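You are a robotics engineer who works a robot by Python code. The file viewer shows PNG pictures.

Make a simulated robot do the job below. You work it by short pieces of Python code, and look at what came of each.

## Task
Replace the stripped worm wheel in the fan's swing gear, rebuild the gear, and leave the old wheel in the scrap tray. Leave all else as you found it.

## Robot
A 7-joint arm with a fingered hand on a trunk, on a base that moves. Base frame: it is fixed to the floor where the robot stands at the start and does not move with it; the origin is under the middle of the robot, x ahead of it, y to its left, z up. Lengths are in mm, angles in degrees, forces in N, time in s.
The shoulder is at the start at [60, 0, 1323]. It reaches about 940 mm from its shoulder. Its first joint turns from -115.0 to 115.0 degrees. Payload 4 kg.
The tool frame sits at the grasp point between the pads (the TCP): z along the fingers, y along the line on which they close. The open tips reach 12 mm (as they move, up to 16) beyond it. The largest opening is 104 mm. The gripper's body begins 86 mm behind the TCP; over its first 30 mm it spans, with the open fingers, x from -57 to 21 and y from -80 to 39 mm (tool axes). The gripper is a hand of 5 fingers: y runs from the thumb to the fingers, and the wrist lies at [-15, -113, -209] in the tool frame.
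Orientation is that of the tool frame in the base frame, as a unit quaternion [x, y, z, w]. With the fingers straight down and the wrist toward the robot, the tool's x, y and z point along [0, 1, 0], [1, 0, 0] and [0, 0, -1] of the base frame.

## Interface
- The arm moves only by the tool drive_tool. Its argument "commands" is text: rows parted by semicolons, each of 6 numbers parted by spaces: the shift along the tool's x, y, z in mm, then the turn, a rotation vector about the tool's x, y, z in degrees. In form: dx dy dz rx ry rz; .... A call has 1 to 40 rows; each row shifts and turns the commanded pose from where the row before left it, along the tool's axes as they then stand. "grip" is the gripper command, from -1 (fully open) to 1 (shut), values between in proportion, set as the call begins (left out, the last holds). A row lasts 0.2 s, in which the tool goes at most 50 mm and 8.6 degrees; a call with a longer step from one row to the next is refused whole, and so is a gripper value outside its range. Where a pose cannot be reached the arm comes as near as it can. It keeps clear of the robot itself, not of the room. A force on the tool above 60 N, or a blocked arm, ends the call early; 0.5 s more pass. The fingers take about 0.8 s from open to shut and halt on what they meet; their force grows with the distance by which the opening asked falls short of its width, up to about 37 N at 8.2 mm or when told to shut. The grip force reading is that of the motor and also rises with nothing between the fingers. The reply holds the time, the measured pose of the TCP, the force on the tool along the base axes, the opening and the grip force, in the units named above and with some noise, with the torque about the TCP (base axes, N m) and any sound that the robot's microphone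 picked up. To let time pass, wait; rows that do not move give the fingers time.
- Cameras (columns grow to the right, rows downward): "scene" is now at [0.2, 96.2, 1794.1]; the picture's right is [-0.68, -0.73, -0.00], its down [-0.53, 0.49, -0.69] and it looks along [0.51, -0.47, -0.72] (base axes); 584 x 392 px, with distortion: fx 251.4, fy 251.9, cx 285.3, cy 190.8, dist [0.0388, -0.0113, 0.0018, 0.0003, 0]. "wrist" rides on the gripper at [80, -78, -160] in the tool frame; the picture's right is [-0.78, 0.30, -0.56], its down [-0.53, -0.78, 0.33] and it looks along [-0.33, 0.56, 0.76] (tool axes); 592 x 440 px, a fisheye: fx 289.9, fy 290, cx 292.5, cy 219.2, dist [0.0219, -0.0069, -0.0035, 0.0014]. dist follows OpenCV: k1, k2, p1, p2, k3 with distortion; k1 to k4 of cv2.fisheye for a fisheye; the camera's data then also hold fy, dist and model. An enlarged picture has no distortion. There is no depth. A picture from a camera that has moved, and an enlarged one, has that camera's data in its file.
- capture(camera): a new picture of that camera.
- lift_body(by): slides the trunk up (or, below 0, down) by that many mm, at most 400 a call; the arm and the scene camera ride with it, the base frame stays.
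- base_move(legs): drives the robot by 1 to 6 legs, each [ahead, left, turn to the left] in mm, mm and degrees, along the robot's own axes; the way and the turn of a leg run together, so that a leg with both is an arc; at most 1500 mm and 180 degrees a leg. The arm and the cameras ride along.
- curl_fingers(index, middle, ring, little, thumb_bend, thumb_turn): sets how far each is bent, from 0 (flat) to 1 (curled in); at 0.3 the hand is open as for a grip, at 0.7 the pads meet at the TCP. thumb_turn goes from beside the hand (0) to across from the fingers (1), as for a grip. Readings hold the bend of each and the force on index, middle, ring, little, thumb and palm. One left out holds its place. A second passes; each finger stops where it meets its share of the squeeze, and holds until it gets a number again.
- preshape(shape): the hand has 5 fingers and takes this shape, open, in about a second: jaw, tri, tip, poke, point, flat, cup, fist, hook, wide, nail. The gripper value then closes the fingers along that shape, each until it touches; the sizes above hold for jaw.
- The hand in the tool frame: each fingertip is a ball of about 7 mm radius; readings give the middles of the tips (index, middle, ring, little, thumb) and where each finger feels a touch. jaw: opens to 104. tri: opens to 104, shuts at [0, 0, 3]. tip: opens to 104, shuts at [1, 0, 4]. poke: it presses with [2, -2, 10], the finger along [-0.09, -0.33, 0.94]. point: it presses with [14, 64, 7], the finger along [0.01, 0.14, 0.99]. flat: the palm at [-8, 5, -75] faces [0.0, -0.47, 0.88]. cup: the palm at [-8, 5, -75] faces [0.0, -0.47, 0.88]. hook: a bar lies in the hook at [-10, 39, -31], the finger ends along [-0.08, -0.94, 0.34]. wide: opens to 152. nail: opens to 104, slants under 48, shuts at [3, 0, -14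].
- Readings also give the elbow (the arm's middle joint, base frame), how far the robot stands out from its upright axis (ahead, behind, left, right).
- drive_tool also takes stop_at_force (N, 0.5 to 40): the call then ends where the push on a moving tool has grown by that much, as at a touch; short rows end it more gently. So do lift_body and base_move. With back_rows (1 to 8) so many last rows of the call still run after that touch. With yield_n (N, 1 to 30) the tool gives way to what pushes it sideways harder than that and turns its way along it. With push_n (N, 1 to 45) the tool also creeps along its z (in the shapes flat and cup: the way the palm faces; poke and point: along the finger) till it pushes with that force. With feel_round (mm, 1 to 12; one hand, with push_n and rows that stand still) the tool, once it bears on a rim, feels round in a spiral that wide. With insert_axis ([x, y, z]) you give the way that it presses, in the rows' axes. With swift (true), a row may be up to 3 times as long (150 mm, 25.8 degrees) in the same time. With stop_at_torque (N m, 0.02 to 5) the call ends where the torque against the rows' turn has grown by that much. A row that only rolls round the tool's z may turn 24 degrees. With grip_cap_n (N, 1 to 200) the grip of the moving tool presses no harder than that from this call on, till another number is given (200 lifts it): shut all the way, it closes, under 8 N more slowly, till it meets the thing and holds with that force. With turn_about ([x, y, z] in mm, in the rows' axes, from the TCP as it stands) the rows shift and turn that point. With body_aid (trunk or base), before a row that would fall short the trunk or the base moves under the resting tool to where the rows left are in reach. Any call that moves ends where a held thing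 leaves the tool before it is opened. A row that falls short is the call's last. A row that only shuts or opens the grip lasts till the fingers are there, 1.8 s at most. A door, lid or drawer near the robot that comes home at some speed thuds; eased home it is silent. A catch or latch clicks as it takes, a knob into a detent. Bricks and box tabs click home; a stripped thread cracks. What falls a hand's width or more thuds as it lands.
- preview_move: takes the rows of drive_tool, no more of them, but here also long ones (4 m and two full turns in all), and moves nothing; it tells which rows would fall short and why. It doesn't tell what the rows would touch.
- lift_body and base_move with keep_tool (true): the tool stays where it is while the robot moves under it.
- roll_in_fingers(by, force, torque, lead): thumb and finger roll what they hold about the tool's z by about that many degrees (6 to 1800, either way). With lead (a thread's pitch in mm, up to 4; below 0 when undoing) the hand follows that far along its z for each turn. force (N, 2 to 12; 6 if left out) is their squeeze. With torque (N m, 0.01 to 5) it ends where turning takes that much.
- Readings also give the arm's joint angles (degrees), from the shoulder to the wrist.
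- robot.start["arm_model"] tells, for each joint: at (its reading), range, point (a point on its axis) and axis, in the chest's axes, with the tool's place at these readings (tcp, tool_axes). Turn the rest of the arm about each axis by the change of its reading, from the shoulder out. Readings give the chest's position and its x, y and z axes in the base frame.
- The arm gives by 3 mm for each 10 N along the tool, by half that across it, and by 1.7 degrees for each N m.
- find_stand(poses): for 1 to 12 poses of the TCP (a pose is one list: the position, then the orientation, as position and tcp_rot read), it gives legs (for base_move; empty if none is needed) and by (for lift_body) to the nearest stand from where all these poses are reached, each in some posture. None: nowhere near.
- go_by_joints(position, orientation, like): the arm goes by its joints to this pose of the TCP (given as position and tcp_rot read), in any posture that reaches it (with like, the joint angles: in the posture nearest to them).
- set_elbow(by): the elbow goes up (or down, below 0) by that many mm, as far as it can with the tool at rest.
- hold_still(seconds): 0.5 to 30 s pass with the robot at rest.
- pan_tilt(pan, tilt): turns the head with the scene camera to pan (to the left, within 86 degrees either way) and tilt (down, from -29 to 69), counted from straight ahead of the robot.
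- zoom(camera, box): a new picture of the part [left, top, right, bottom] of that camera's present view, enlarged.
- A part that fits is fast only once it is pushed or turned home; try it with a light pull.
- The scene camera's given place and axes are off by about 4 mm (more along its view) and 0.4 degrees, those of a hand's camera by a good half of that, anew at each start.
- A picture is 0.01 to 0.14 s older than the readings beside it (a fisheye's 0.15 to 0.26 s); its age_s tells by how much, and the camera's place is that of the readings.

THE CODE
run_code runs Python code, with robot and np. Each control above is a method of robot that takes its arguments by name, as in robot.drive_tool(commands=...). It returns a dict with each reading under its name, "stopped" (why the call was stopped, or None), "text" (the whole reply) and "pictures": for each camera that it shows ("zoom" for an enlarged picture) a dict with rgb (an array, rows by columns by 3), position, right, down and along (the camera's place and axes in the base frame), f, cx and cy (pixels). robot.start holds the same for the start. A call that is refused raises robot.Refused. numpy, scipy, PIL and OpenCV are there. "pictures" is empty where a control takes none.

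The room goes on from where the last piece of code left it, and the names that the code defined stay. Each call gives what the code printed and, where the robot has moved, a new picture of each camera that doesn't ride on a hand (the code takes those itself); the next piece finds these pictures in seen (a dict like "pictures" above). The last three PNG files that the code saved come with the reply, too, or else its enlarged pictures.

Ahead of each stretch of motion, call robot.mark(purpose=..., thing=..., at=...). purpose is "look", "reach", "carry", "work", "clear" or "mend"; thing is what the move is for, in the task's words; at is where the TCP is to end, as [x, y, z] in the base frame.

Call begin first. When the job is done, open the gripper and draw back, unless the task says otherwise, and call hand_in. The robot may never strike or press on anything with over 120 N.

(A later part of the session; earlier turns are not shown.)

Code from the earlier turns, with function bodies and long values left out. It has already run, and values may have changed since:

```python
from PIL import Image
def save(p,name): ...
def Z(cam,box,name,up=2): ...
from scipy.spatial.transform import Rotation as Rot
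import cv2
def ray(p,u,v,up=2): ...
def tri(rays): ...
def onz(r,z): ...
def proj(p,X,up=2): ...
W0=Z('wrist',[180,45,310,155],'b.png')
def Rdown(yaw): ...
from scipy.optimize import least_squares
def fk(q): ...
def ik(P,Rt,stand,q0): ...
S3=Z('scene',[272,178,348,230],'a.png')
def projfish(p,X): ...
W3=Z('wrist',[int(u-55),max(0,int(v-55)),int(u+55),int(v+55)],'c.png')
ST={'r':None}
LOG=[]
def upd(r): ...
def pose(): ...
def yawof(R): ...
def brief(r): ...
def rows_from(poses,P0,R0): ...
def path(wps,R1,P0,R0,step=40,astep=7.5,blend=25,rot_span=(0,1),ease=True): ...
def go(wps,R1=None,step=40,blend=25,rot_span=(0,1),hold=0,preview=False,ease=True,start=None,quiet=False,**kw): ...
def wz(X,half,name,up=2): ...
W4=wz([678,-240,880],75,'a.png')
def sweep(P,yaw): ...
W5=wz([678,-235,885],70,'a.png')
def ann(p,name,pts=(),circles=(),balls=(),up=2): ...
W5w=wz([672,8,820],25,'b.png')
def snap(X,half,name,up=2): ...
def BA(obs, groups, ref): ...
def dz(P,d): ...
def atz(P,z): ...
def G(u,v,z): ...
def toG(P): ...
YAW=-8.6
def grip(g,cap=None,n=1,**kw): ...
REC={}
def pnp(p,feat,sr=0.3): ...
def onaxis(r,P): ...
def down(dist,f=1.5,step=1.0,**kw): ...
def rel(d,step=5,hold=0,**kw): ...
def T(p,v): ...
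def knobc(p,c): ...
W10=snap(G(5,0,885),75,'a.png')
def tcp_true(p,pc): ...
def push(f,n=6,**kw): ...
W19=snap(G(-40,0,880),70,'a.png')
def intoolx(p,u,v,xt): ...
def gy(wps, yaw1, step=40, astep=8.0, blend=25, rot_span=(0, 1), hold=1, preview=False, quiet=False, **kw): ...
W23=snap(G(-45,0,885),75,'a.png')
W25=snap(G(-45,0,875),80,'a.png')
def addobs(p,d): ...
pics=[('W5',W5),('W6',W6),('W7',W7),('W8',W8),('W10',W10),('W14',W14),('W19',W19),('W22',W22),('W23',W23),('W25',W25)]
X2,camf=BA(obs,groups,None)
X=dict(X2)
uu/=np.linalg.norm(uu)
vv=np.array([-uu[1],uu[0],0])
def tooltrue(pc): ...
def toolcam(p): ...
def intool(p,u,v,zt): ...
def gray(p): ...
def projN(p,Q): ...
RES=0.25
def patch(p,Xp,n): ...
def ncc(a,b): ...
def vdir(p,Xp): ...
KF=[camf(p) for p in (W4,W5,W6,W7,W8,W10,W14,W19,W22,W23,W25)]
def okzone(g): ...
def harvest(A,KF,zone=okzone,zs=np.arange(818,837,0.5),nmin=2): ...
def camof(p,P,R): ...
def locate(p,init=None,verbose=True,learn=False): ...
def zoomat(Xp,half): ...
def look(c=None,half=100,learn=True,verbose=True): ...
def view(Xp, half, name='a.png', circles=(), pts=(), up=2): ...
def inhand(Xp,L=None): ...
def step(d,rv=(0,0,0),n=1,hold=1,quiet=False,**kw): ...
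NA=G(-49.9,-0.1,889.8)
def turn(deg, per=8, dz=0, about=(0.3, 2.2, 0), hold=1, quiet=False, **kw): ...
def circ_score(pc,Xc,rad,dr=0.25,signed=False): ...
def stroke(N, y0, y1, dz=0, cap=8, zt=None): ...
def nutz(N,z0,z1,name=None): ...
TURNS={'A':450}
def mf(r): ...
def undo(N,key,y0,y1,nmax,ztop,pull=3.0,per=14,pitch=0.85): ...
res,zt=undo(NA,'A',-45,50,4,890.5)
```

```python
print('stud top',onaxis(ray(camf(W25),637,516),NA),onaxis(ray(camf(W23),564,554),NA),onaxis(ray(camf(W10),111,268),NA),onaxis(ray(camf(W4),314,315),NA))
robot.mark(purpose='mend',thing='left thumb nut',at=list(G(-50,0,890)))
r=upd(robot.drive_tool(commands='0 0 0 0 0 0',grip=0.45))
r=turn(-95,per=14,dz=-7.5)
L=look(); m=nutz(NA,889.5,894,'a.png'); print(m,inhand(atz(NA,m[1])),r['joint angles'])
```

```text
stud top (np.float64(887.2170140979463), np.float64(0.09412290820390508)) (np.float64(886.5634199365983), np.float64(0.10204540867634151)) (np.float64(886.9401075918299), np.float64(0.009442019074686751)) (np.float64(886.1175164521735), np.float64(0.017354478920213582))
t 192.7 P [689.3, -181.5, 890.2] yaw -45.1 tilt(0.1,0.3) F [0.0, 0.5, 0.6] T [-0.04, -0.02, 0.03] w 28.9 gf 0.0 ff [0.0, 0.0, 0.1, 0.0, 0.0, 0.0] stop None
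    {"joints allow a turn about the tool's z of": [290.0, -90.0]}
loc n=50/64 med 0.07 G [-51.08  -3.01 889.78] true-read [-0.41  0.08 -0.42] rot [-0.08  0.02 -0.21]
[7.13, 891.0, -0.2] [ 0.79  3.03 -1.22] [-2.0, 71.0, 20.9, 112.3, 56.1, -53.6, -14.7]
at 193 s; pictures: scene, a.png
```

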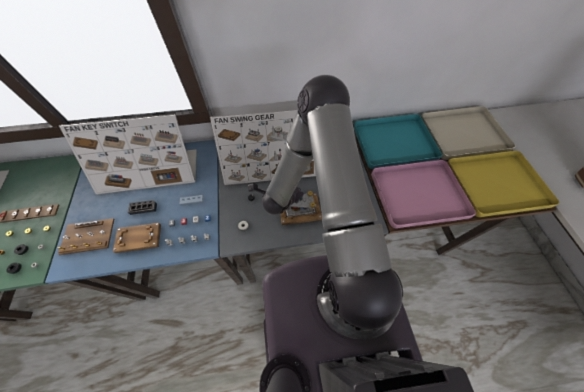

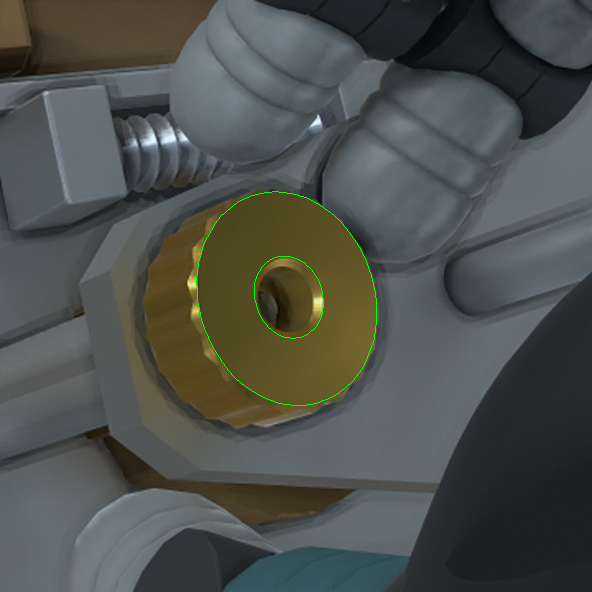

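```python
HIST={'A':[(640,891.0)]}
def undo(N,key,y0,y1,nmax,ztop,per=14,pitch=0.9,zmin=889.6):
    corr=np.zeros(3)
    for i in range(nmax):
        r=upd(robot.drive_tool(commands='0 0 0 0 0 0',grip=1,grip_cap_n=8))
        if 'touch' not in r or r['width']<9.5: print('bad grip'); brief(r); return 'bad',ztop
        r=turn(y1-y0,per=per,dz=pitch*(y1-y0)/360,hold=1,quiet=True); TURNS[key]=TURNS.get(key,0)+y1-y0
        F=mf(r); tz=[t[2] for t in r.get('touch',[]) if t]
        s='%s %d t%.0f F%s w%.1f tz%s %s %s'%(key,TURNS[key],r['t'],F.round(1),r['width'],tz,r.get('heard',''),r['stopped'] or '')
        if 'touch' not in r or r['width']<9.5 or np.linalg.norm(F)>9 or r['stopped'] or 'heard' in r or max(tz)>7.5: print(s); return 'check',ztop
        H=HIST.setdefault(key,[]); old=[h for h in H if h[0]<=H[-1][0]-250] if H else []
        if old and H[-1][1]-old[-1][1]<0.35*pitch*(H[-1][0]-old[-1][0])/360: print(s); return 'norise',ztop
        r=upd(robot.drive_tool(commands='0 0 0 0 0 0',grip=0.47))
        r=turn(y0-y1,per=per+2,dz=corr[2],quiet=True)
        L=look(verbose=False)
        if 'Pt' not in L: return 'noloc',ztop
        m=nutz(N,ztop-1.5,ztop+2.5,'a.png'); ztop=m[1]; e=inhand(atz(N,ztop)); H.append((TURNS[key],ztop)); print(s,'| top',m,'hand',e.round(1))
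        want=max(-2.5,zmin-ztop); corr=np.array([0,0,np.clip(-(e[2]-want)*0.5,-0.6,0.6)])
        if abs(e[0]-1)>2.5 or abs(e[1]-2.2)>2.5 or e[2]>1.2 or L['Pt'][2]<888.6: step(e-[1,2.2,want],quiet=True); corr*=0
    return 'more',ztop
robot.mark(purpose='work',thing='left thumb nut',at=list(G(-50,0,893)))
res,zt=undo(NA,'A',-45,50,8,891.0); print(res,zt)
```

```text
A 735 t197 F[ 2.   2.3 -0.2] w12.6 tz[3.9, 3.5, 2.3]   | top [7.06, 891.1, -0.2] hand [ 1.8  1.8 -1.9]
A 830 t206 F[-1.6  0.9  0.9] w14.4 tz[4.3, 3.6, 2.6]   | top [7.39, 891.3, 0.0] hand [ 1.6  2.4 -1.3]
A 925 t215 F[3.  3.3 0.2] w10.3 tz[5.0, 3.6, 3.0]   | top [6.95, 891.5, -0.2] hand [ 1.5  1.8 -1.6]
A 1020 t224 F[1.6 1.8 1.1] w12.4 tz[4.1, 4.2, 2.0]   | top [7.41, 891.7, 0.0] hand [ 1.5  2.2 -1.9]
A 1115 t233 F[1.6 2.1 1.3] w12.4 tz[3.9, 3.4, 2.1]   | top [7.23, 892.0, -0.2] hand [ 1.3  1.6 -2.3]
A 1210 t241 F[-3.2  2.  -0.3] w16.1 tz[3.3, 2.1, 1.9]   | top [6.54, 892.1, -0.2] hand [ 1.7  1.1 -2.1]
A 1305 t249 F[-1.9  1.3 -0.7] w12.2 tz[5.1, 3.2, 3.4]   | top [7.22, 892.2, 0.0] hand [ 3.3  1.4 -2.5]
A 1400 t256 F[2.4 0.6 1.3] w11.2 tz[3.9, 4.0, 3.2]   | top [7.44, 892.6, 0.0] hand [ 2.9  1.6 -2.7]
more 892.6
at 260 s; pictures: scene, a.png
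```

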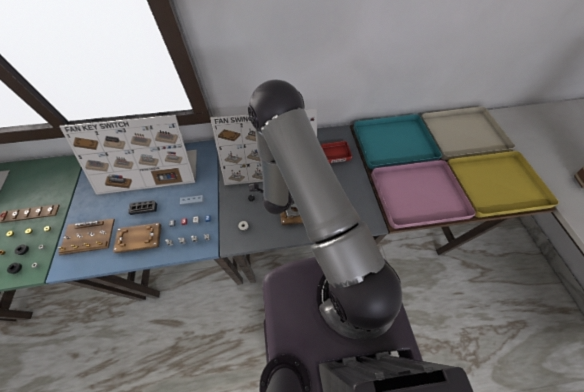

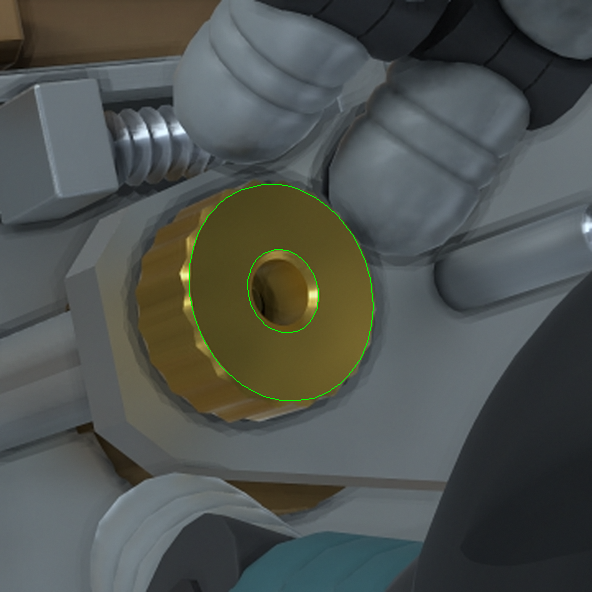

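```python
print([l['joint angles'] for l in LOG[-4:]])
step([1.5,-0.5,0],quiet=True)
res,zt=undo(NA,'A',-45,50,8,zt,pitch=0.8); print(res,zt)
```

```text
[[-20.2, 67.8, 2.1, 112.2, 57.8, -38.7, -0.8], [11.3, 68.4, 5.6, 106.3, -73.2, -30.8, 6.0], [11.3, 68.4, 5.4, 106.4, -73.2, -30.9, 6.1], [-19.5, 67.8, 2.9, 112.2, 57.9, -39.0, -1.5]]
A 1495 t264 F[-0.1 -0.3  0.1] w12.2 tz[4.3, 3.6, 2.9]   | top [7.05, 892.3, -0.2] hand [ 0.9  2.7 -2.4]
A 1590 t271 F[-1.8 -1.6  0.7] w14.7 tz[4.5, 3.4, 3.4]  
norise 892.3
at 271 s; pictures: scene, a.png
```

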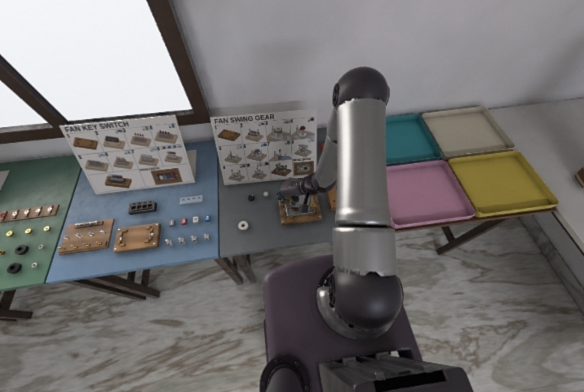

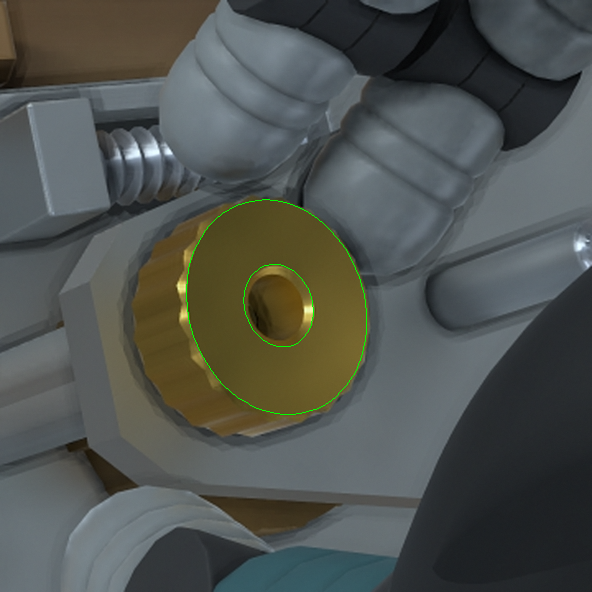

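```python
r=step([0,0,-4.5],n=3,hold=3)
if mf(r)[2]>-0.8:
    r=step([0,0,-12],n=3,hold=2)
L=look()
p=view(dz(NA,3),50)
```

```text
t 272.6 P [689.7, -186.8, 893.9] yaw 50.0 tilt(0.1,0.2) F [-1.3, -0.4, 0.1] T [-0.03, 0.02, 0.0] w 14.4 gf 8.2 ff [3.1, 3.0, 0.0, 0.1, 6.6, 0.1] stop None
    {'mean force': [-1.46, -1.04, -1.16], 'touch': [[5.9, 10.8, 4.2], [-4.5, 11.9, 3.1], None, None, [0.0, -6.4, 3.1]], "joints allow a turn about the tool's z of": [360.0, -280.0]}
loc n=14/40 med 0.53 G [-47.68   0.4  893.41] true-read [ 2.04  1.51 -0.49] rot [ 0.43 -0.04 -0.06]
at 273 s; pictures: scene, a.png
```

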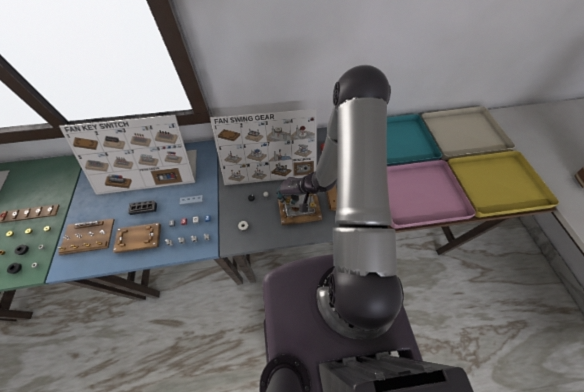

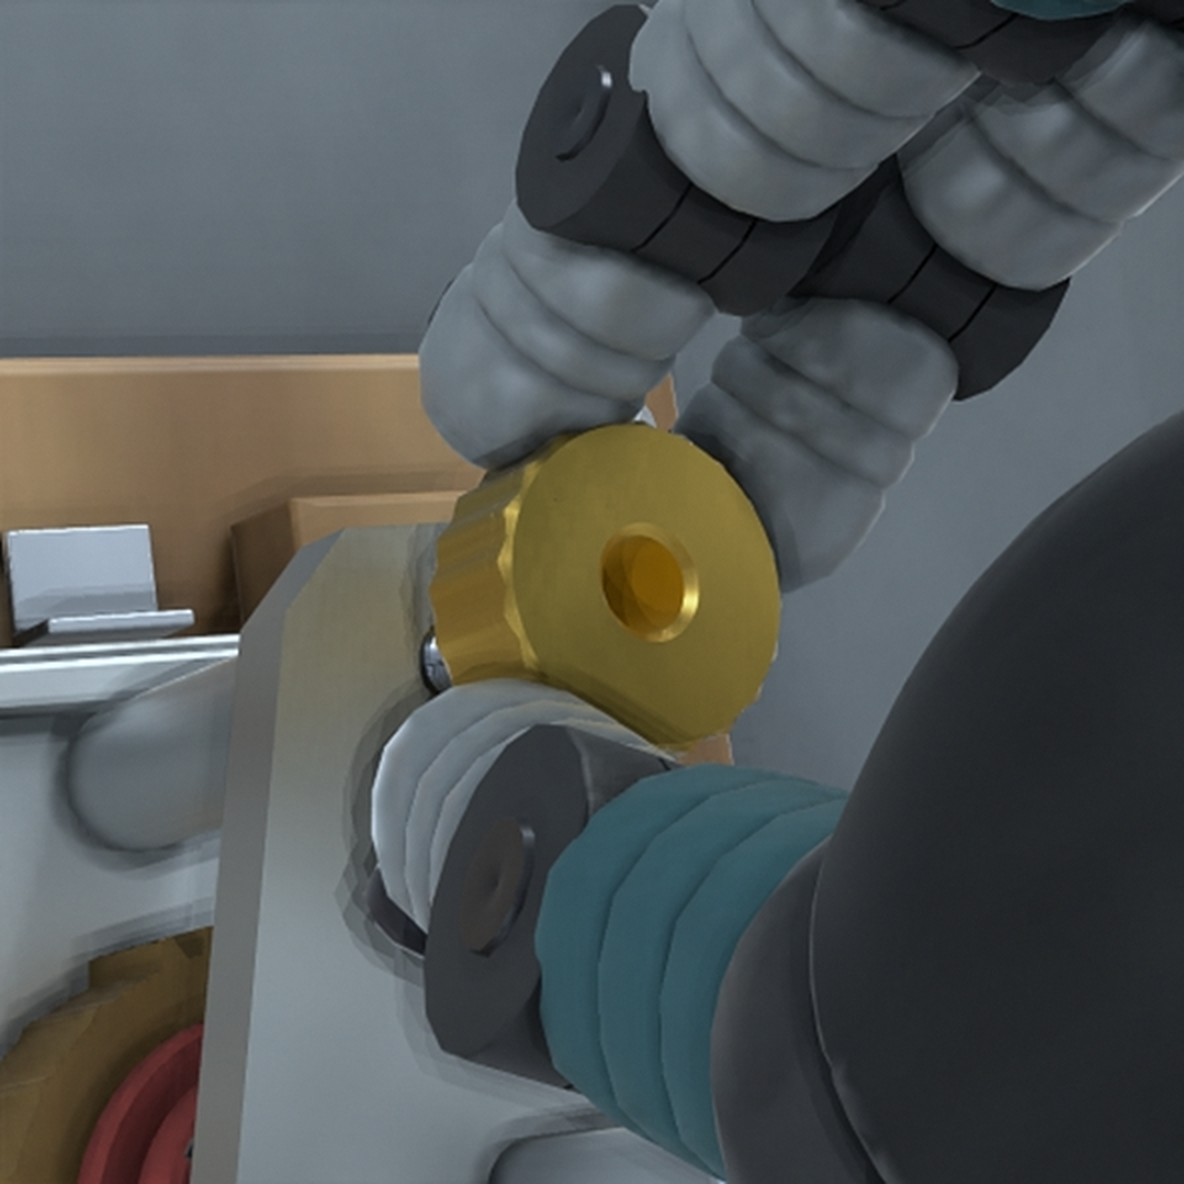

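```python
robot.mark(purpose='carry',thing='left thumb nut',at=list(G(-222,15,815)))
r=step([0,0,-24],n=5,hold=1)
L=look()
p=view(dz(NA,8),55)
Z('scene',[270,180,330,220],'b.png',up=1)
```

```text
t 274.5 P [689.1, -186.5, 920.4] yaw 50.0 tilt(0.1,0.2) F [-0.2, -0.1, 0.0] T [0.02, -0.01, -0.02] w 14.4 gf 8.5 ff [3.4, 3.3, 0.0, 0.0, 6.0, 0.1] stop None
    {'touch': [[6.5, 9.3, 3.8], [-6.1, 12.1, 3.2], None, None, [-0.5, -6.3, 3.2]], "joints allow a turn about the tool's z of": [360.0, -280.0]}
loc n=25/45 med 0.31 G [-46.83   0.58 918.78] true-read [ 2.7   0.35 -1.62] rot [ 0.66 -0.17  0.11]
at 275 s; pictures: scene, a.png, b.png
```

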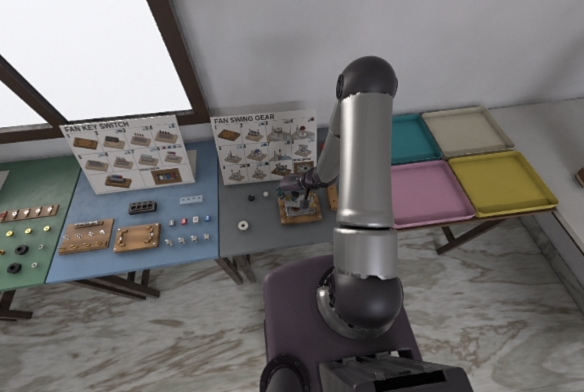

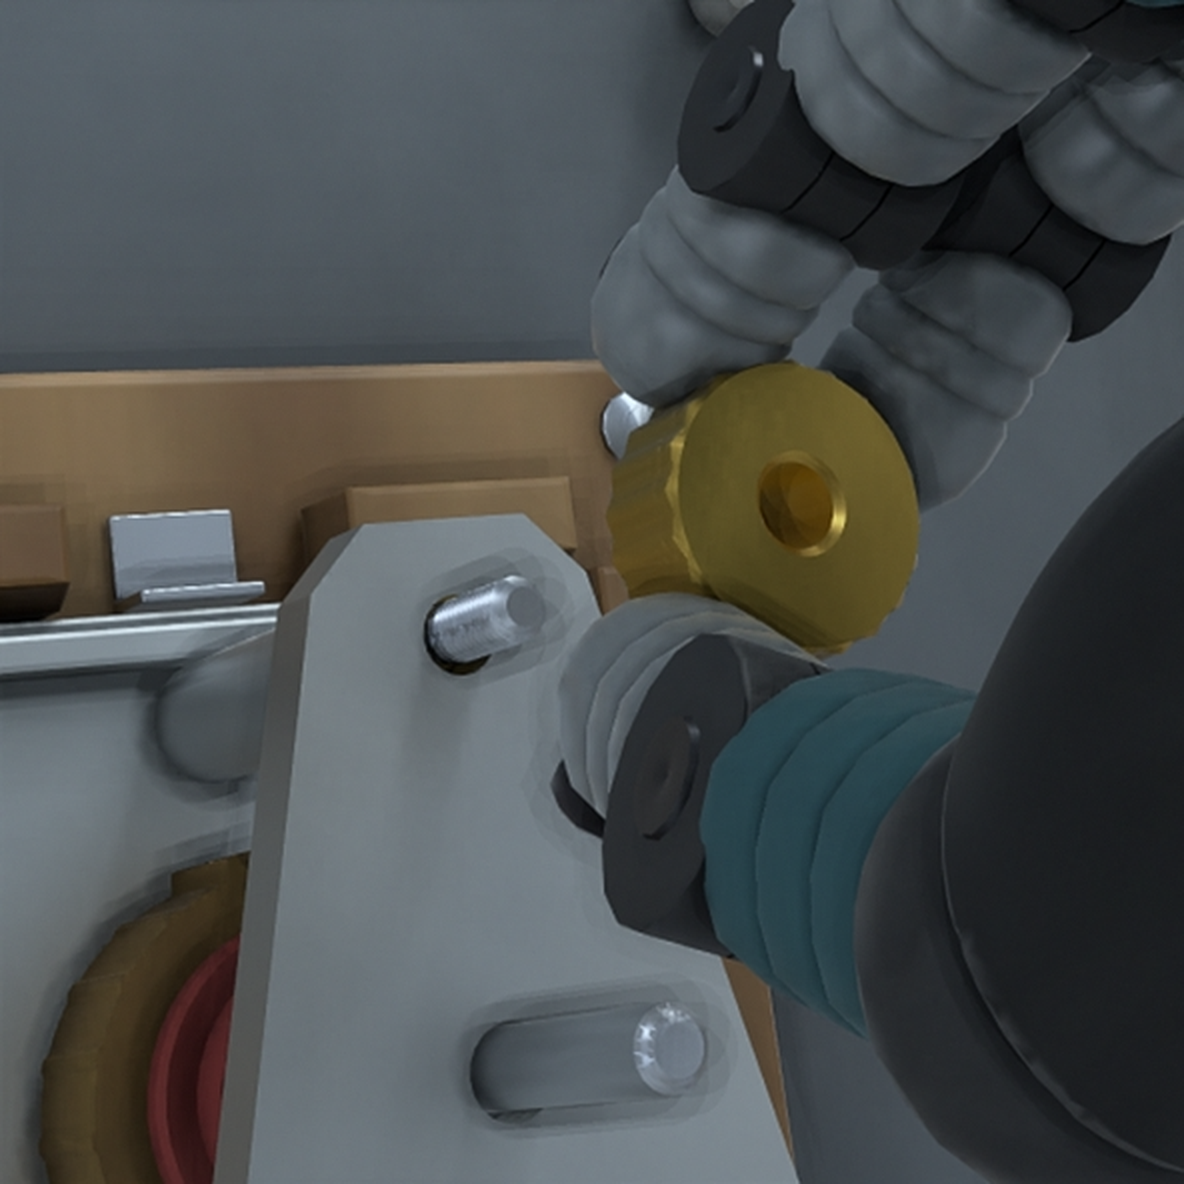

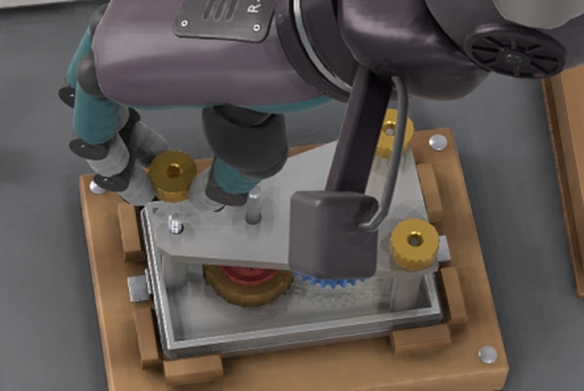

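```python
W26=p
print('nut top in hand',onaxis(ray(toolcam(p),802,502),np.array([0.3,2.3,0])))
c=camf(W19); print('board corner top',toG(onz(ray(c,226,38),822.3)))
c=camf(W25); Bc=onz(ray(c,27,180),822.3); print(toG(Bc))
c=camf(S3); print(toG(onz(ray(c,153,683),822.3)), onaxis(ray(c,160,716),G(-83,-59,0)), onaxis(ray(c,755,638),G(83,-59,0)))
c=camf(W0); print(toG(onz(ray(c,124,440),822.3)), onaxis(ray(c,107,497),G(-83,-59,0)), onaxis(ray(c,612,971),G(83,-59,0)))
print('wheel',toG(tri([ray(camf(W5)|{k:W5w[k] for k in ('f','cx','cy')},680,481),ray(camf(W3),80,671)])[0]))
```

```text
nut top in hand (np.float64(-3.442952349958233), np.float64(0.3401175153138172))
board corner top [-83.37  58.73 822.3 ]
[-83.14  59.15 822.3 ]
[-84.03 -57.6  822.3 ] (np.float64(801.9113956984545), np.float64(0.31532016741457275)) (np.float64(800.5292693449401), np.float64(1.7421634459015831))
[-83.01 -59.23 822.3 ] (np.float64(802.9690598849595), np.float64(0.19782307905719165)) (np.float64(802.0800969229256), np.float64(0.5794907224992071))
wheel [-242.04  -40.86  813.25]
at 275 s; pictures: none, as the robot has not moved
```

```python
TZ=802.3
def tcpfor(Pobj,yaw,inh): return np.array(Pobj,float)-Rdown(yaw).apply([inh[0],inh[1],0])
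robot.mark(purpose='carry',thing='left thumb nut',at=list(G(-208,3,813)))
tg=tcpfor(G(-208,3,0),YAW,(0.3,2.3))
r=gy([G(-110,0,925),atz(tg,880),atz(tg,818)],YAW,blend=40,rot_span=(0,0.8))
r=push(2,n=8)
p=view(G(-208,3,810),45,up=1)
```

```text
t 277.5 P [719.6, -26.8, 817.8] yaw -8.6 tilt(0.2,0.1) F [-0.1, -0.2, -0.4] T [0.02, 0.0, -0.01] w 14.4 gf 8.2 ff [3.4, 3.3, 0.0, 0.0, 5.9, 0.0] stop None
    {'touch': [[5.9, 9.9, 4.6], [-6.7, 12.6, 3.0], None, None, [0.2, -6.3, 3.0]], "joints allow a turn about the tool's z of": [310.0, -360.0]}
t 279.4 P [718.7, -27.2, 812.4] yaw -8.6 tilt(0.2,0.1) F [-0.2, 0.0, -0.7] T [0.02, 0.0, 0.01] w 15.2 gf 8.5 ff [3.9, 2.9, 0.0, 0.0, 6.0, 0.0] stop None
    {'mean force': [-0.3, -0.11, -0.35], 'touch': [[5.6, 9.8, 2.6], [-5.9, 11.6, 3.0], None, None, [0.1, -6.1, 2.8]], "joints allow a turn about the tool's z of": [310.0, -360.0]}
at 279 s; pictures: scene, a.png
```

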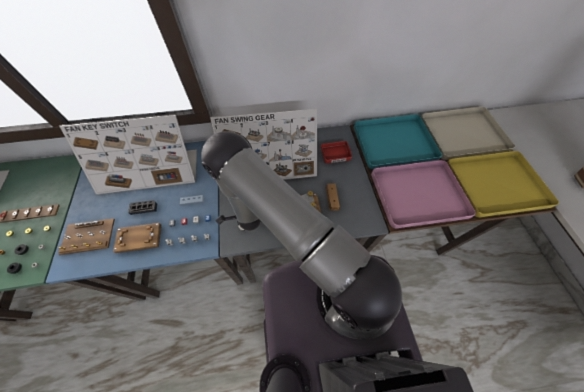

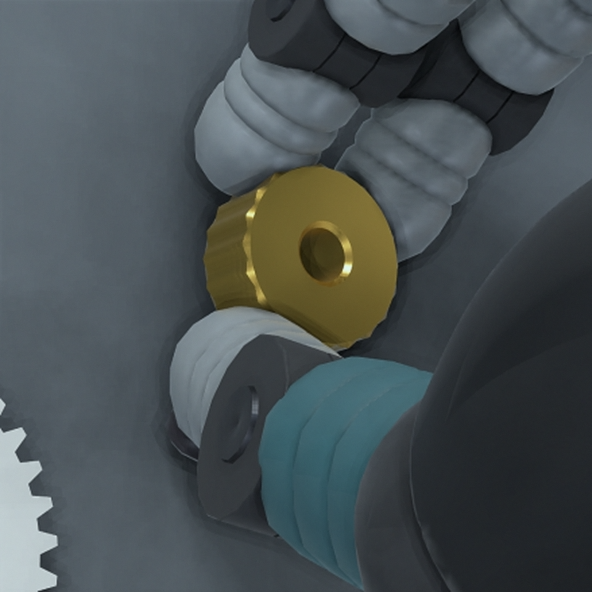

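```python
def settle(f=2,n=4,tries=4):
    for i in range(tries):
        r=push(f,n=n)
        if r['contact_force'][2]>1.2 or mf(r)[2]>0.7 or 'touch' not in r: break
    return r
r=settle()
REC['nutA_park']=pose()
robot.mark(purpose='clear',thing='left thumb nut',at=list(pose()[0]+[0,0,30]))
r=grip(0.42)
p=view(G(-208,3,810),45,up=1); REC['nutA_pic']=p
```

```text
t 280.4 P [718.2, -26.7, 811.9] yaw -8.6 tilt(0.1,0.2) F [-0.9, 0.0, 2.0] T [-0.01, 0.06, -0.04] w 15.5 gf 7.5 ff [3.9, 2.9, 0.0, 0.1, 9.1, 0.0] stop None
    {'mean force': [-0.33, -0.1, 1.63], 'touch': [[6.2, 10.1, 3.3], [-5.7, 12.4, 3.0], None, None, [2.6, -9.2, 6.2]], "joints allow a turn about the tool's z of": [310.0, -360.0]}
t 281.9 P [718.5, -26.0, 811.9] yaw -8.6 tilt(0.2,0.1) F [0.4, 0.9, 0.2] T [0.02, 0.0, 0.0] w 29.0 gf 0.1 ff [0.7, 0.1, 0.0, 0.0, 0.2, 0.1] stop None
    {'mean force': [-0.07, -0.08, 2.51], 'touch': [[12.0, 19.9, 11.4], None, None, None, None], "joints allow a turn about the tool's z of": [310.0, -360.0]}
   tips [8.0, 20.1, 2.8] [0.9, -13.6, 1.3]
at 282 s; pictures: scene, a.png
```

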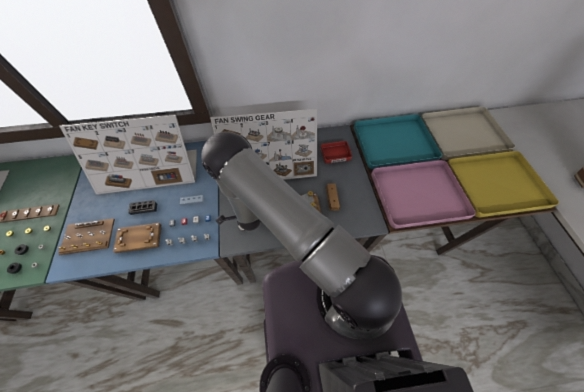

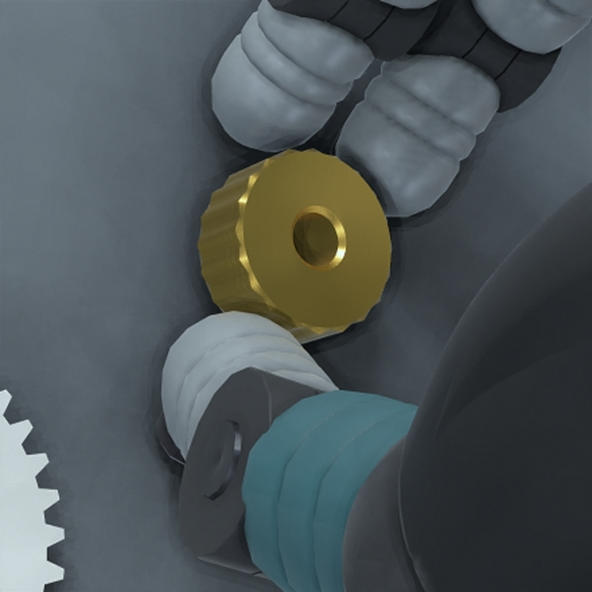

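```python
def patchrgb(pc,Xp,n,res=0.15):
    a=np.arange(-n,n+1)*res; Q=np.array(Xp)+a[None,:,None]*uu+a[:,None,None]*vv
    u,v=projN(pc,Q)
    return cv2.remap(pc['rgb'],u.astype(np.float32),v.astype(np.float32),cv2.INTER_LINEAR,borderValue=(128,128,128))
def screw(pc,Xs,n=70,res=0.15):
    im=patchrgb(pc,Xs,n,res).astype(np.float32); s=(im[...,0]-im[...,2])/(im[...,0]+im[...,2]+1)
    s=cv2.GaussianBlur(s,(0,0),1.0); m=(s<0.12).astype(np.uint8)
    k,lab,stt,cen=cv2.connectedComponentsWithStats(m); best=None
    for i in range(1,k):
        x,y,w,h,ar=stt[i]; rad=np.sqrt(ar/np.pi)*res
        if x==0 or y==0 or x+w>=2*n+1 or y+h>=2*n+1 or not 2.9<rad<4.1 or not 0.88<w/h<1.14 or ar/(w*h)<0.72: continue
        best=(Xs+res*((cen[i][0]-n)*uu+(cen[i][1]-n)*vv),rad)
    return best
SCR=[X['scr%d'%i].copy() for i in (1,2,3,4)]
for i in range(4):
    rs=[]
    for B in KF+[camf(W0),camf(W3)]:
        o=screw(B,SCR[i])
        if o: d=o[0]-B['position']; rs.append((B['position'],d/np.linalg.norm(d)))
    if len(rs)>1:
        x,e=tri(rs); print(i,len(rs),toG(x),e, np.round([toG(onz(r_,823.0))[:2] for r_ in rs],2).tolist())
```

```text
at 282 s; pictures: none, as the robot has not moved
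```

```python
ims=[]
for B,i in ((KF[0],1),(KF[0],3),(KF[2],3),(KF[8],0),(KF[10],0),(KF[10],3)):
    im=patchrgb(B,SCR[i],70); f=im.astype(np.float32); s=(f[...,0]-f[...,2])/(f[...,0]+f[...,2]+1)
    ims.append(np.vstack([im,np.dstack([np.clip((s+0.2)*400,0,255).astype(np.uint8)]*3)])); print(s[70,70],s[70,35],s[35,70],s[70,105])
Image.fromarray(np.hstack(ims)).save('a.png')
```

```text
-0.087628864 0.23529412 0.23780487 0.24683544
-0.09913793 0.22516556 0.23333333 0.2265625
-0.08646616 0.25730994 0.252809 0.2576687
-0.08304498 0.23829788 0.22624435 0.234375
-0.08368201 0.2451923 0.245 0.23880596
-0.08494209 0.27439025 0.259887 0.2559524
at 282 s; pictures: a.png
```

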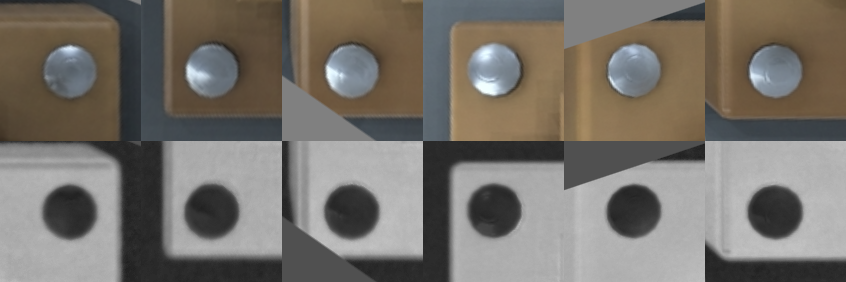

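```python
def screw(pc,Xs,n=80,res=0.15):
    im=patchrgb(pc,Xs,n,res).astype(np.float32); s=(im[...,0]-im[...,2])/(im[...,0]+im[...,2]+1)
    s=cv2.GaussianBlur(s,(0,0),1.0); m=(s<0.09).astype(np.uint8)
    k,lab,stt,cen=cv2.connectedComponentsWithStats(m); best=None
    for i in range(1,k):
        x,y,w,h,ar=stt[i]; rad=np.sqrt(ar/np.pi)*res
        if x==0 or y==0 or x+w>=2*n+1 or y+h>=2*n+1 or not 3.7<rad<4.5 or not 0.9<w/h<1.11 or ar/(w*h)<0.73: continue
        best=(Xs+res*((cen[i][0]-n)*uu+(cen[i][1]-n)*vv),rad)
    return best
for i in range(4):
    rs=[]
    for B in KF+[camf(W0),camf(W3)]:
        o=screw(B,SCR[i])
        if o: d=o[0]-B['position']; rs.append((B['position'],d/np.linalg.norm(d)))
    if len(rs)>1:
        x,e=tri(rs); print(i,len(rs),toG(x),e, np.round(np.mean([toG(onz(r_,823.2))[:2] for r_ in rs],axis=0),2))
        SCR[i]=np.mean([onz(r_,823.2) for r_ in rs],axis=0)
FE=[]; print([harvest(A,KF) for A in KF],len(FE))
def locate(p,init=None,verbose=True,learn=False):
    gray(p); P,R=(p['P'],p['R']) if init is None else init; sc=230/p['f']
    def pr(x): return p['P']+x[:3],Rot.from_rotvec(np.radians(x[3:]))*p['R']
    def res(x,XX,UV): return ((np.array(projN(camof(p,*pr(x)),XX)).T-UV)*sc).ravel()
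    x=np.r_[P-p['P'],(R*p['R'].inv()).as_rotvec(degrees=True)]
    def screws():
        q=camof(p,*pr(x)); o=[(S,screw(q,S)) for S in SCR]; o=[(S,np.array(projN(q,a[0]))) for S,a in o if a]
        return np.array([a[0] for a in o]).reshape(-1,3),np.array([a[1] for a in o]).reshape(-1,2)
    SX,SU=screws()
    if len(SX): x=least_squares(lambda x:np.r_[res(x,SX,SU)/0.06,x[:3]/2.5,x[3:]/0.2],x).x
    for it,sr in enumerate((26 if len(SX)==0 else 12 if len(SX)==1 else 6,6)):
        q=camof(p,*pr(x)); ob=[]; SX,SU=screws()
        for f in FE:
            d=vdir(q,f['X']); k=int(np.argmax([d@t[0] for t in f['t']]))
            if d@f['t'][k][0]<0.93: continue
            big=patch(q,f['X'],12+sr)
            if big is None: continue
            m=cv2.matchTemplate(big,f['t'][k][1],cv2.TM_CCOEFF_NORMED); iy,ix=np.unravel_index(m.argmax(),m.shape)
            if m[iy,ix]<0.85 or min(ix,iy)==0 or max(ix,iy)==2*sr: continue
            sx=0.5*(m[iy,ix-1]-m[iy,ix+1])/(m[iy,ix-1]-2*m[iy,ix]+m[iy,ix+1]-1e-9); sy=0.5*(m[iy-1,ix]-m[iy+1,ix])/(m[iy-1,ix]-2*m[iy,ix]+m[iy+1,ix]-1e-9)
            ob.append((f['X'],np.array(projN(q,f['X']+RES*((ix+sx-sr)*uu+(iy+sy-sr)*vv))),f))
        if len(ob)<6 and len(SX)<2: print('locate failed',len(ob),len(SX)); return None
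        XX=np.array([o[0] for o in ob]).reshape(-1,3); UV=np.array([o[1] for o in ob]).reshape(-1,2)
        if it==0 and len(SX)<2:
            e=res(x,XX,UV).reshape(-1,2); cnt=[(np.linalg.norm(e-a,axis=1)<1.0).sum() for a in e]; keep=np.linalg.norm(e-e[int(np.argmax(cnt))],axis=1)<1.6; XX=XX[keep]; UV=UV[keep]
        def f_(x):
            e=res(x,XX,UV)/0.2; e=np.sign(e)*np.sqrt(np.log1p(e*e))*0.7
            return np.r_[e,res(x,SX,SU)/0.06,x[:3]/4,x[3:]/0.2]
        x=least_squares(f_,x).x
    P,R=pr(x); e=np.linalg.norm(res(x,XX,UV).reshape(-1,2),axis=1)
    p['Pt'],p['Rt']=P,R; p['c']=camof(p,P,R); p['ns']=len(SX)
    if learn and len(SX)>=2:
        for f in FE:
            d=vdir(p['c'],f['X'])
            if any(f is o[2] for o,ee in zip(ob,e) if ee<0.3) and max(d@t[0] for t in f['t'])<0.99:
                t=patch(p['c'],f['X'],12)
                if t is not None: f['t'].append((d,t))
    if verbose: print('loc scr %d n=%d/%d'%(len(SX),(e<0.35).sum(),len(e)),'G',toG(P),'true-read',x[:3],'rot',x[3:])
    return P,R
for n,p in pics: locate(p)
locate(L)
```

```text
0 3 [-76.09 -51.95 823.52] [0.12, 0.19, 0.19] [-76.18 -51.85]
1 5 [ 75.96 -52.16 823.49] [0.22, 0.09, 0.13, 0.29, 0.25] [ 75.99 -52.04]
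2 2 [ 76.01  52.17 823.09] [0.02, 0.02] [76.   52.08]
3 5 [-75.99  52.05 823.26] [0.05, 0.05, 0.1, 0.01, 0.09] [-75.98  52.08]
[35, 27, 7, 6, 1, 10, 2, 23, 4, 5, 1] 121
loc scr 1 n=75/81 G [-14.78  -5.85 979.2 ] true-read [-2.51 -0.29 -0.5 ] rot [-0.1   0.03  0.09]
loc scr 2 n=81/87 G [-19.37  -1.01 929.  ] true-read [ 0.06 -0.07  1.2 ] rot [-0.03 -0.29  0.08]
loc scr 1 n=37/40 G [-18.33   0.59 913.17] true-read [-0.11  0.15 -0.73] rot [-0.01 -0.03 -0.07]
loc scr 0 n=26/28 G [-17.94   1.66 938.57] true-read [-1.41  0.02 -1.33] rot [0.   0.04 0.09]
loc scr 0 n=26/32 G [ 16.5    0.   906.55] true-read [0.84 0.5  1.25] rot [ 0.03 -0.   -0.02]
loc scr 0 n=10/13 G [ 18.3    1.16 911.02] true-read [ 0.61 -1.35  1.62] rot [-0.03 -0.03  0.  ]
loc scr 1 n=88/90 G [-50.08   0.77 905.12] true-read [1.27 1.23 2.42] rot [ 0.12 -0.11 -0.16]
loc scr 1 n=18/18 G [-42.65  -5.83 886.58] true-read [ 2.64  5.86 -3.12] rot [ 0.04 -0.05 -0.14]
loc scr 0 n=67/72 G [-51.65  -0.31 916.71] true-read [ 0.34 -0.05 -1.89] rot [ 0.08 -0.01  0.17]
loc scr 2 n=65/66 G [-53.5    1.33 888.14] true-read [-1.47 -0.27 -1.46] rot [-0.06 -0.19 -0.06]
loc scr 1 n=15/43 G [-47.82   0.67 918.91] true-read [ 2.94  1.32 -1.49] rot [ 0.14 -0.04 -0.14]
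at 282 s; pictures: none, as the robot has not moved
```

```python
NB=G(44.3,-26.1,889.8); NC=G(44.3,26,889.8)
P,R=pose(); tg=tcpfor(NB,-80,(0.8,2.2))
robot.mark(purpose='reach',thing='front right thumb nut',at=list(atz(tg,890)))
r=gy([atz(P,880),G(-120,-10,930),atz(tg,930),atz(tg,904)],-80,blend=35,rot_span=(0.15,0.9)); print(r['joint angles'])
L=look(c=G(30,0,830),half=110); print(inhand(NB))
ann(L['c'],'a.png',circles=[(NB,9.35),(NC,9.35)]+[(S,4.1) for S in SCR])
```

```text
t 285.9 P [649.2, -271.7, 903.9] yaw -80.0 tilt(-0.1,0.2) F [-0.3, -0.6, 0.6] T [0.0, 0.03, 0.0] w 32.4 gf 0.0 ff [0.0, 0.1, 0.1, 0.1, 0.0, 0.0] stop None
    {"joints allow a turn about the tool's z of": [270.0, -10.0]}
[-25.5, 66.4, -12.1, 111.9, 97.1, -25.8, -6.0]
loc scr 1 n=4/15 G [ 43.06 -29.33 905.2 ] true-read [-0.32  1.09  1.3 ] rot [ 0.04 -0.02  0.02]
[ 2.69  2.27 15.39]
at 286 s; pictures: scene, a.png
```

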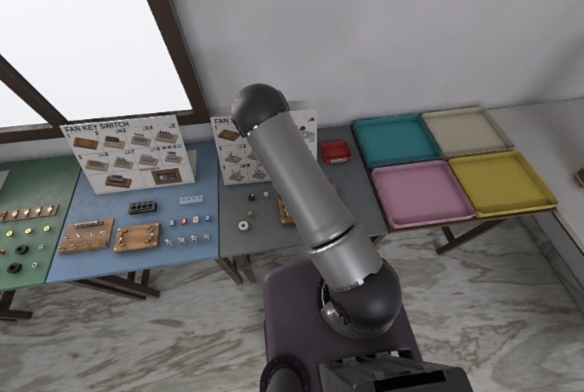

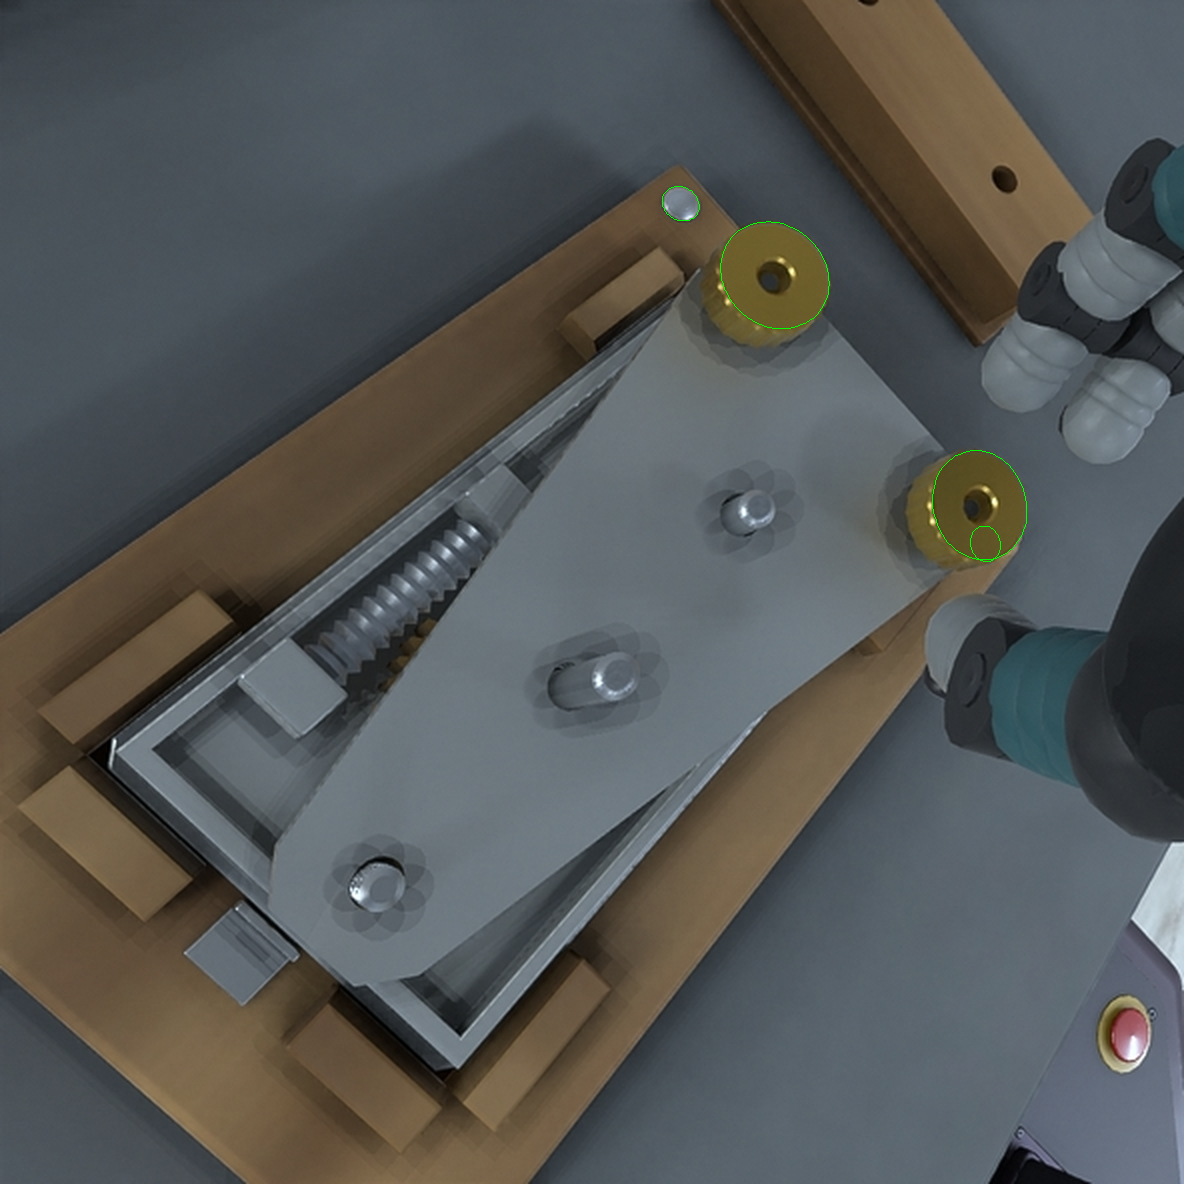

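```python
def look(c=None,half=100,learn=False,verbose=True,feats=True):
    P0,R0=pose(); pf=robot.capture(camera='wrist')['pictures']['wrist']
    def zm(Xp,h):
        u,v=projfish(pf,Xp)
        if not (4<u<588 and 4<v<436): return None
        u=min(max(u,h),592-h); v=min(max(v,h),440-h)
        p=robot.zoom(camera='wrist',box=[int(u-h),int(v-h),int(u+h),int(v+h)])['pictures']['zoom']; p['P'],p['R']=P0,R0; return p
    def pr(x): return P0+x[:3],Rot.from_rotvec(np.radians(x[3:]))*R0
    zs=[(S,zm(S,32)) for S in SCR]; zs=[a for a in zs if a[1] is not None]; x=np.zeros(6)
    for it in range(2):
        ob=[]
        for S,p in zs:
            q=camof(p,*pr(x))
            if (S-q['position'])@q['along']<=0: continue
            o=screw(q,S,n=90)
            if o: ob.append((S,p,np.array(projN(q,o[0]))))
        def rs(x):
            out=[]
            for S,p,uv in ob:
                q=camof(p,*pr(x)); out+=list(toG(onz(ray(q,uv[0],uv[1],up=1),S[2]))[:2]-toG(S)[:2])
            return np.array(out)
        if ob: x=least_squares(lambda x:np.r_[rs(x)/0.08,x[:3]/2.5,x[3:]/0.2],x).x
    P,R=pr(x); L={'P':P0,'R':R0,'Pt':P,'Rt':R,'ns':len(ob)}
    if len(ob)<2:
        g=toG(P0); p=zm(G(np.clip(g[0]*0.3-10,-30,10),0,830),half)
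        if p is not None and locate(p,init=(P,R),verbose=verbose) is not None: L['Pt'],L['Rt']=p['Pt'],p['Rt']
    ST['L']=L
    if verbose: print('look scr',len(ob),'res',np.abs(rs(x)).max().round(2) if ob else None,'G',toG(L['Pt']),'true-read',L['Pt']-P0,'rot',x[3:])
    return L
L=look(); print(inhand(NB)); print(nutz(NB,888,892), nutz(NC,888,892))
print(robot.preview_move(commands='0 0 14 0 0 0; 0 0 0 0 0 -75; 0 0 0 0 0 -75')['text'])
```

```text
look scr 3 res 0.09 G [ 42.58 -29.21 905.23] true-read [-0.12  1.55  1.33] rot [-0.18  0.06 -0.03]
[ 2.45  2.64 15.42]
[7.07, 888.7, 0.2] [7.02, 888.8, 0.0]
every row is in reach
fingertips at the last pose, as now bent (base frame): [[650.0, -247.0, 887.0], [667.0, -253.0, 886.0], [672.0, -286.0, 946.0], [682.0, -290.0, 952.0], [643.0, -292.0, 887.0]]
at 286 s; pictures: scene, 397_zoom.png, 399_zoom.png, 401_zoom.png
```

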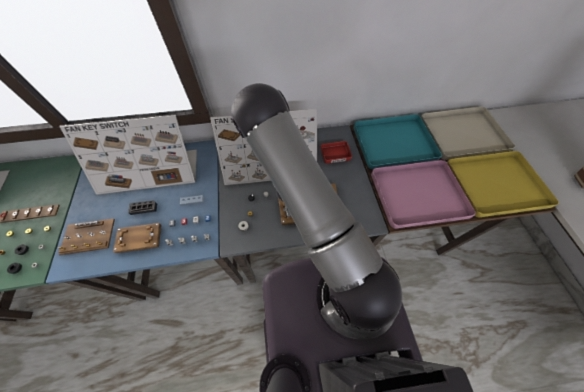

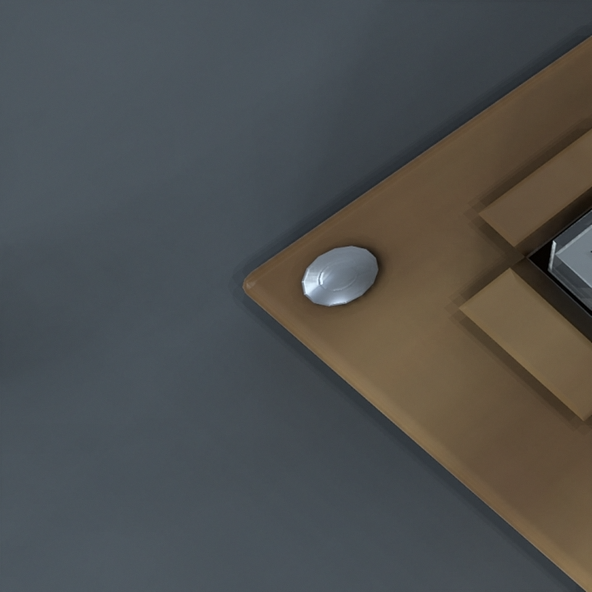

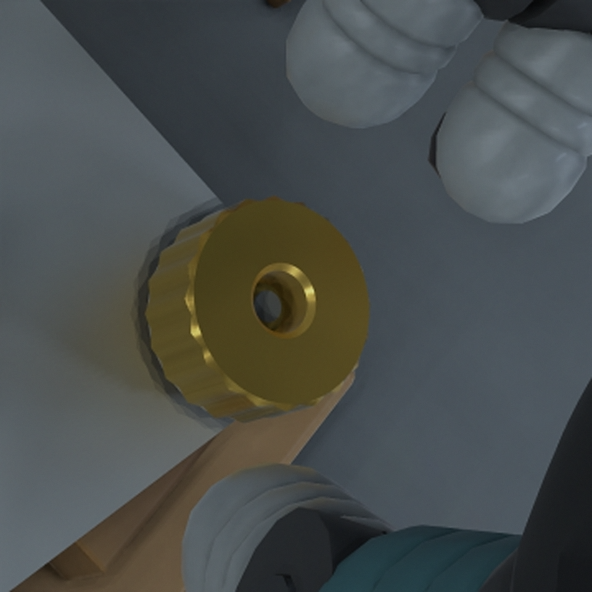

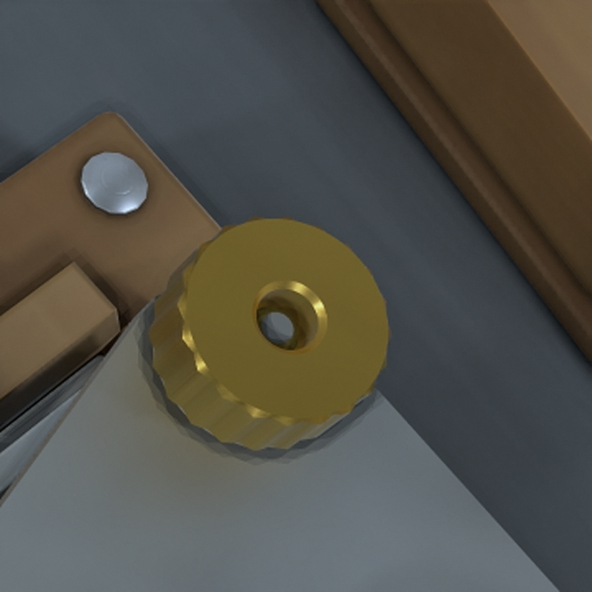

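```python
NB[2]=NC[2]=889.3
def trim(Xp,want,tol=(1.3,1.3,0.9),tries=2,**kw):
    for i in range(tries):
        L=look(verbose=False); e=inhand(Xp)-np.array(want); print('  in hand',inhand(Xp),'scr',L['ns'])
        if np.all(np.abs(e)<tol): return True
        step(e*0.8,quiet=True,**kw)
    L=look(verbose=False); print('  in hand',inhand(Xp)); return False
r=step(inhand(NB)-[1,2.2,0.7],n=3)
trim(NB,[1,2.2,0.7])
r=grip(1,cap=12,n=2)
robot.mark(purpose='work',thing='front right thumb nut',at=list(G(44,-26,892)))
for i in range(3):
    r=turn(7,per=4,hold=2); print(r['fingertips'][0],r['fingertips'][1],r['fingertips'][4])
p=view(NB,40,up=1)
```

```text
t 287.0 P [651.8, -270.6, 888.6] yaw -80.1 tilt(-0.1,0.2) F [0.3, -0.6, 1.1] T [0.0, 0.01, 0.02] w 32.4 gf 0.2 ff [0.1, 0.0, 0.0, 0.1, 0.0, 0.1] stop None
    {"joints allow a turn about the tool's z of": [270.0, -10.0]}
  in hand [ 0.74  2.68 -0.01] scr 3
t 289.5 P [652.0, -270.7, 886.8] yaw -80.0 tilt(-0.1,0.2) F [0.4, -0.4, -1.4] T [-0.02, 0.0, 0.0] w 14.1 gf 12.3 ff [5.3, 4.9, 0.0, 0.0, 9.7, 0.0] stop None
    {'mean force': [0.22, -0.12, 0.12], 'touch': [[6.3, 10.3, 4.0], [-6.1, 10.9, 3.3], None, None, [-0.3, -5.9, 2.6]], "joints allow a turn about the tool's z of": [270.0, -10.0]}
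   tips [9.1, 14.4, 4.1] [0.3, -12.0, 2.2]
t 290.6 P [651.6, -270.9, 886.7] yaw -73.2 tilt(0.0,-0.1) F [1.0, -0.2, 0.1] T [-0.06, 0.0, -0.01] w 13.4 gf 12.1 ff [5.4, 5.8, 0.0, 0.0, 10.0, 0.0] stop None
    {'mean force': [-0.29, -0.09, 0.38], 'touch': [[7.0, 10.4, 3.6], [-6.2, 11.6, 4.9], None, None, [-0.2, -6.6, 2.3]], "joints allow a turn about the tool's z of": [0.0, 0.0]}
[9.1, 14.4, 4.1] [-8.0, 14.4, 3.7] [0.3, -12.0, 2.2]
t 291.5 P [650.2, -270.7, 888.8] yaw -66.2 tilt(-0.1,-0.1) F [-0.9, 0.0, -0.2] T [0.0, 0.01, -0.02] w 13.4 gf 11.8 ff [5.3, 5.9, 0.1, 0.0, 9.7, 0.1] stop None
    {'mean force': [-0.39, -0.12, 0.38], 'touch': [[6.8, 10.3, 4.2], [-6.4, 10.4, 3.9], None, None, [0.0, -6.1, 1.8]], "joints allow a turn about the tool's z of": [0.0, -360.0]}
[9.1, 14.4, 4.1] [-8.0, 14.4, 3.7] [0.3, -12.0, 2.2]
t 292.5 P [650.2, -270.8, 889.0] yaw -59.3 tilt(-0.3,0.0) F [-2.0, 1.6, 0.1] T [-0.04, -0.02, -0.01] w 12.1 gf 12.4 ff [4.7, 4.7, 0.0, 0.1, 10.4, 0.1] stop None
    {'mean force': [-1.56, 0.4, -0.12], 'touch': [[7.4, 8.6, 4.6], [-6.4, 10.9, 4.3], None, None, [-0.2, -7.0, 2.3]], "joints allow a turn about the tool's z of": [10.0, -360.0]}
[9.0, 13.0, 4.1] [-9.3, 15.4, 3.9] [0.7, -11.9, 3.4]
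at 293 s; pictures: scene, a.png
```

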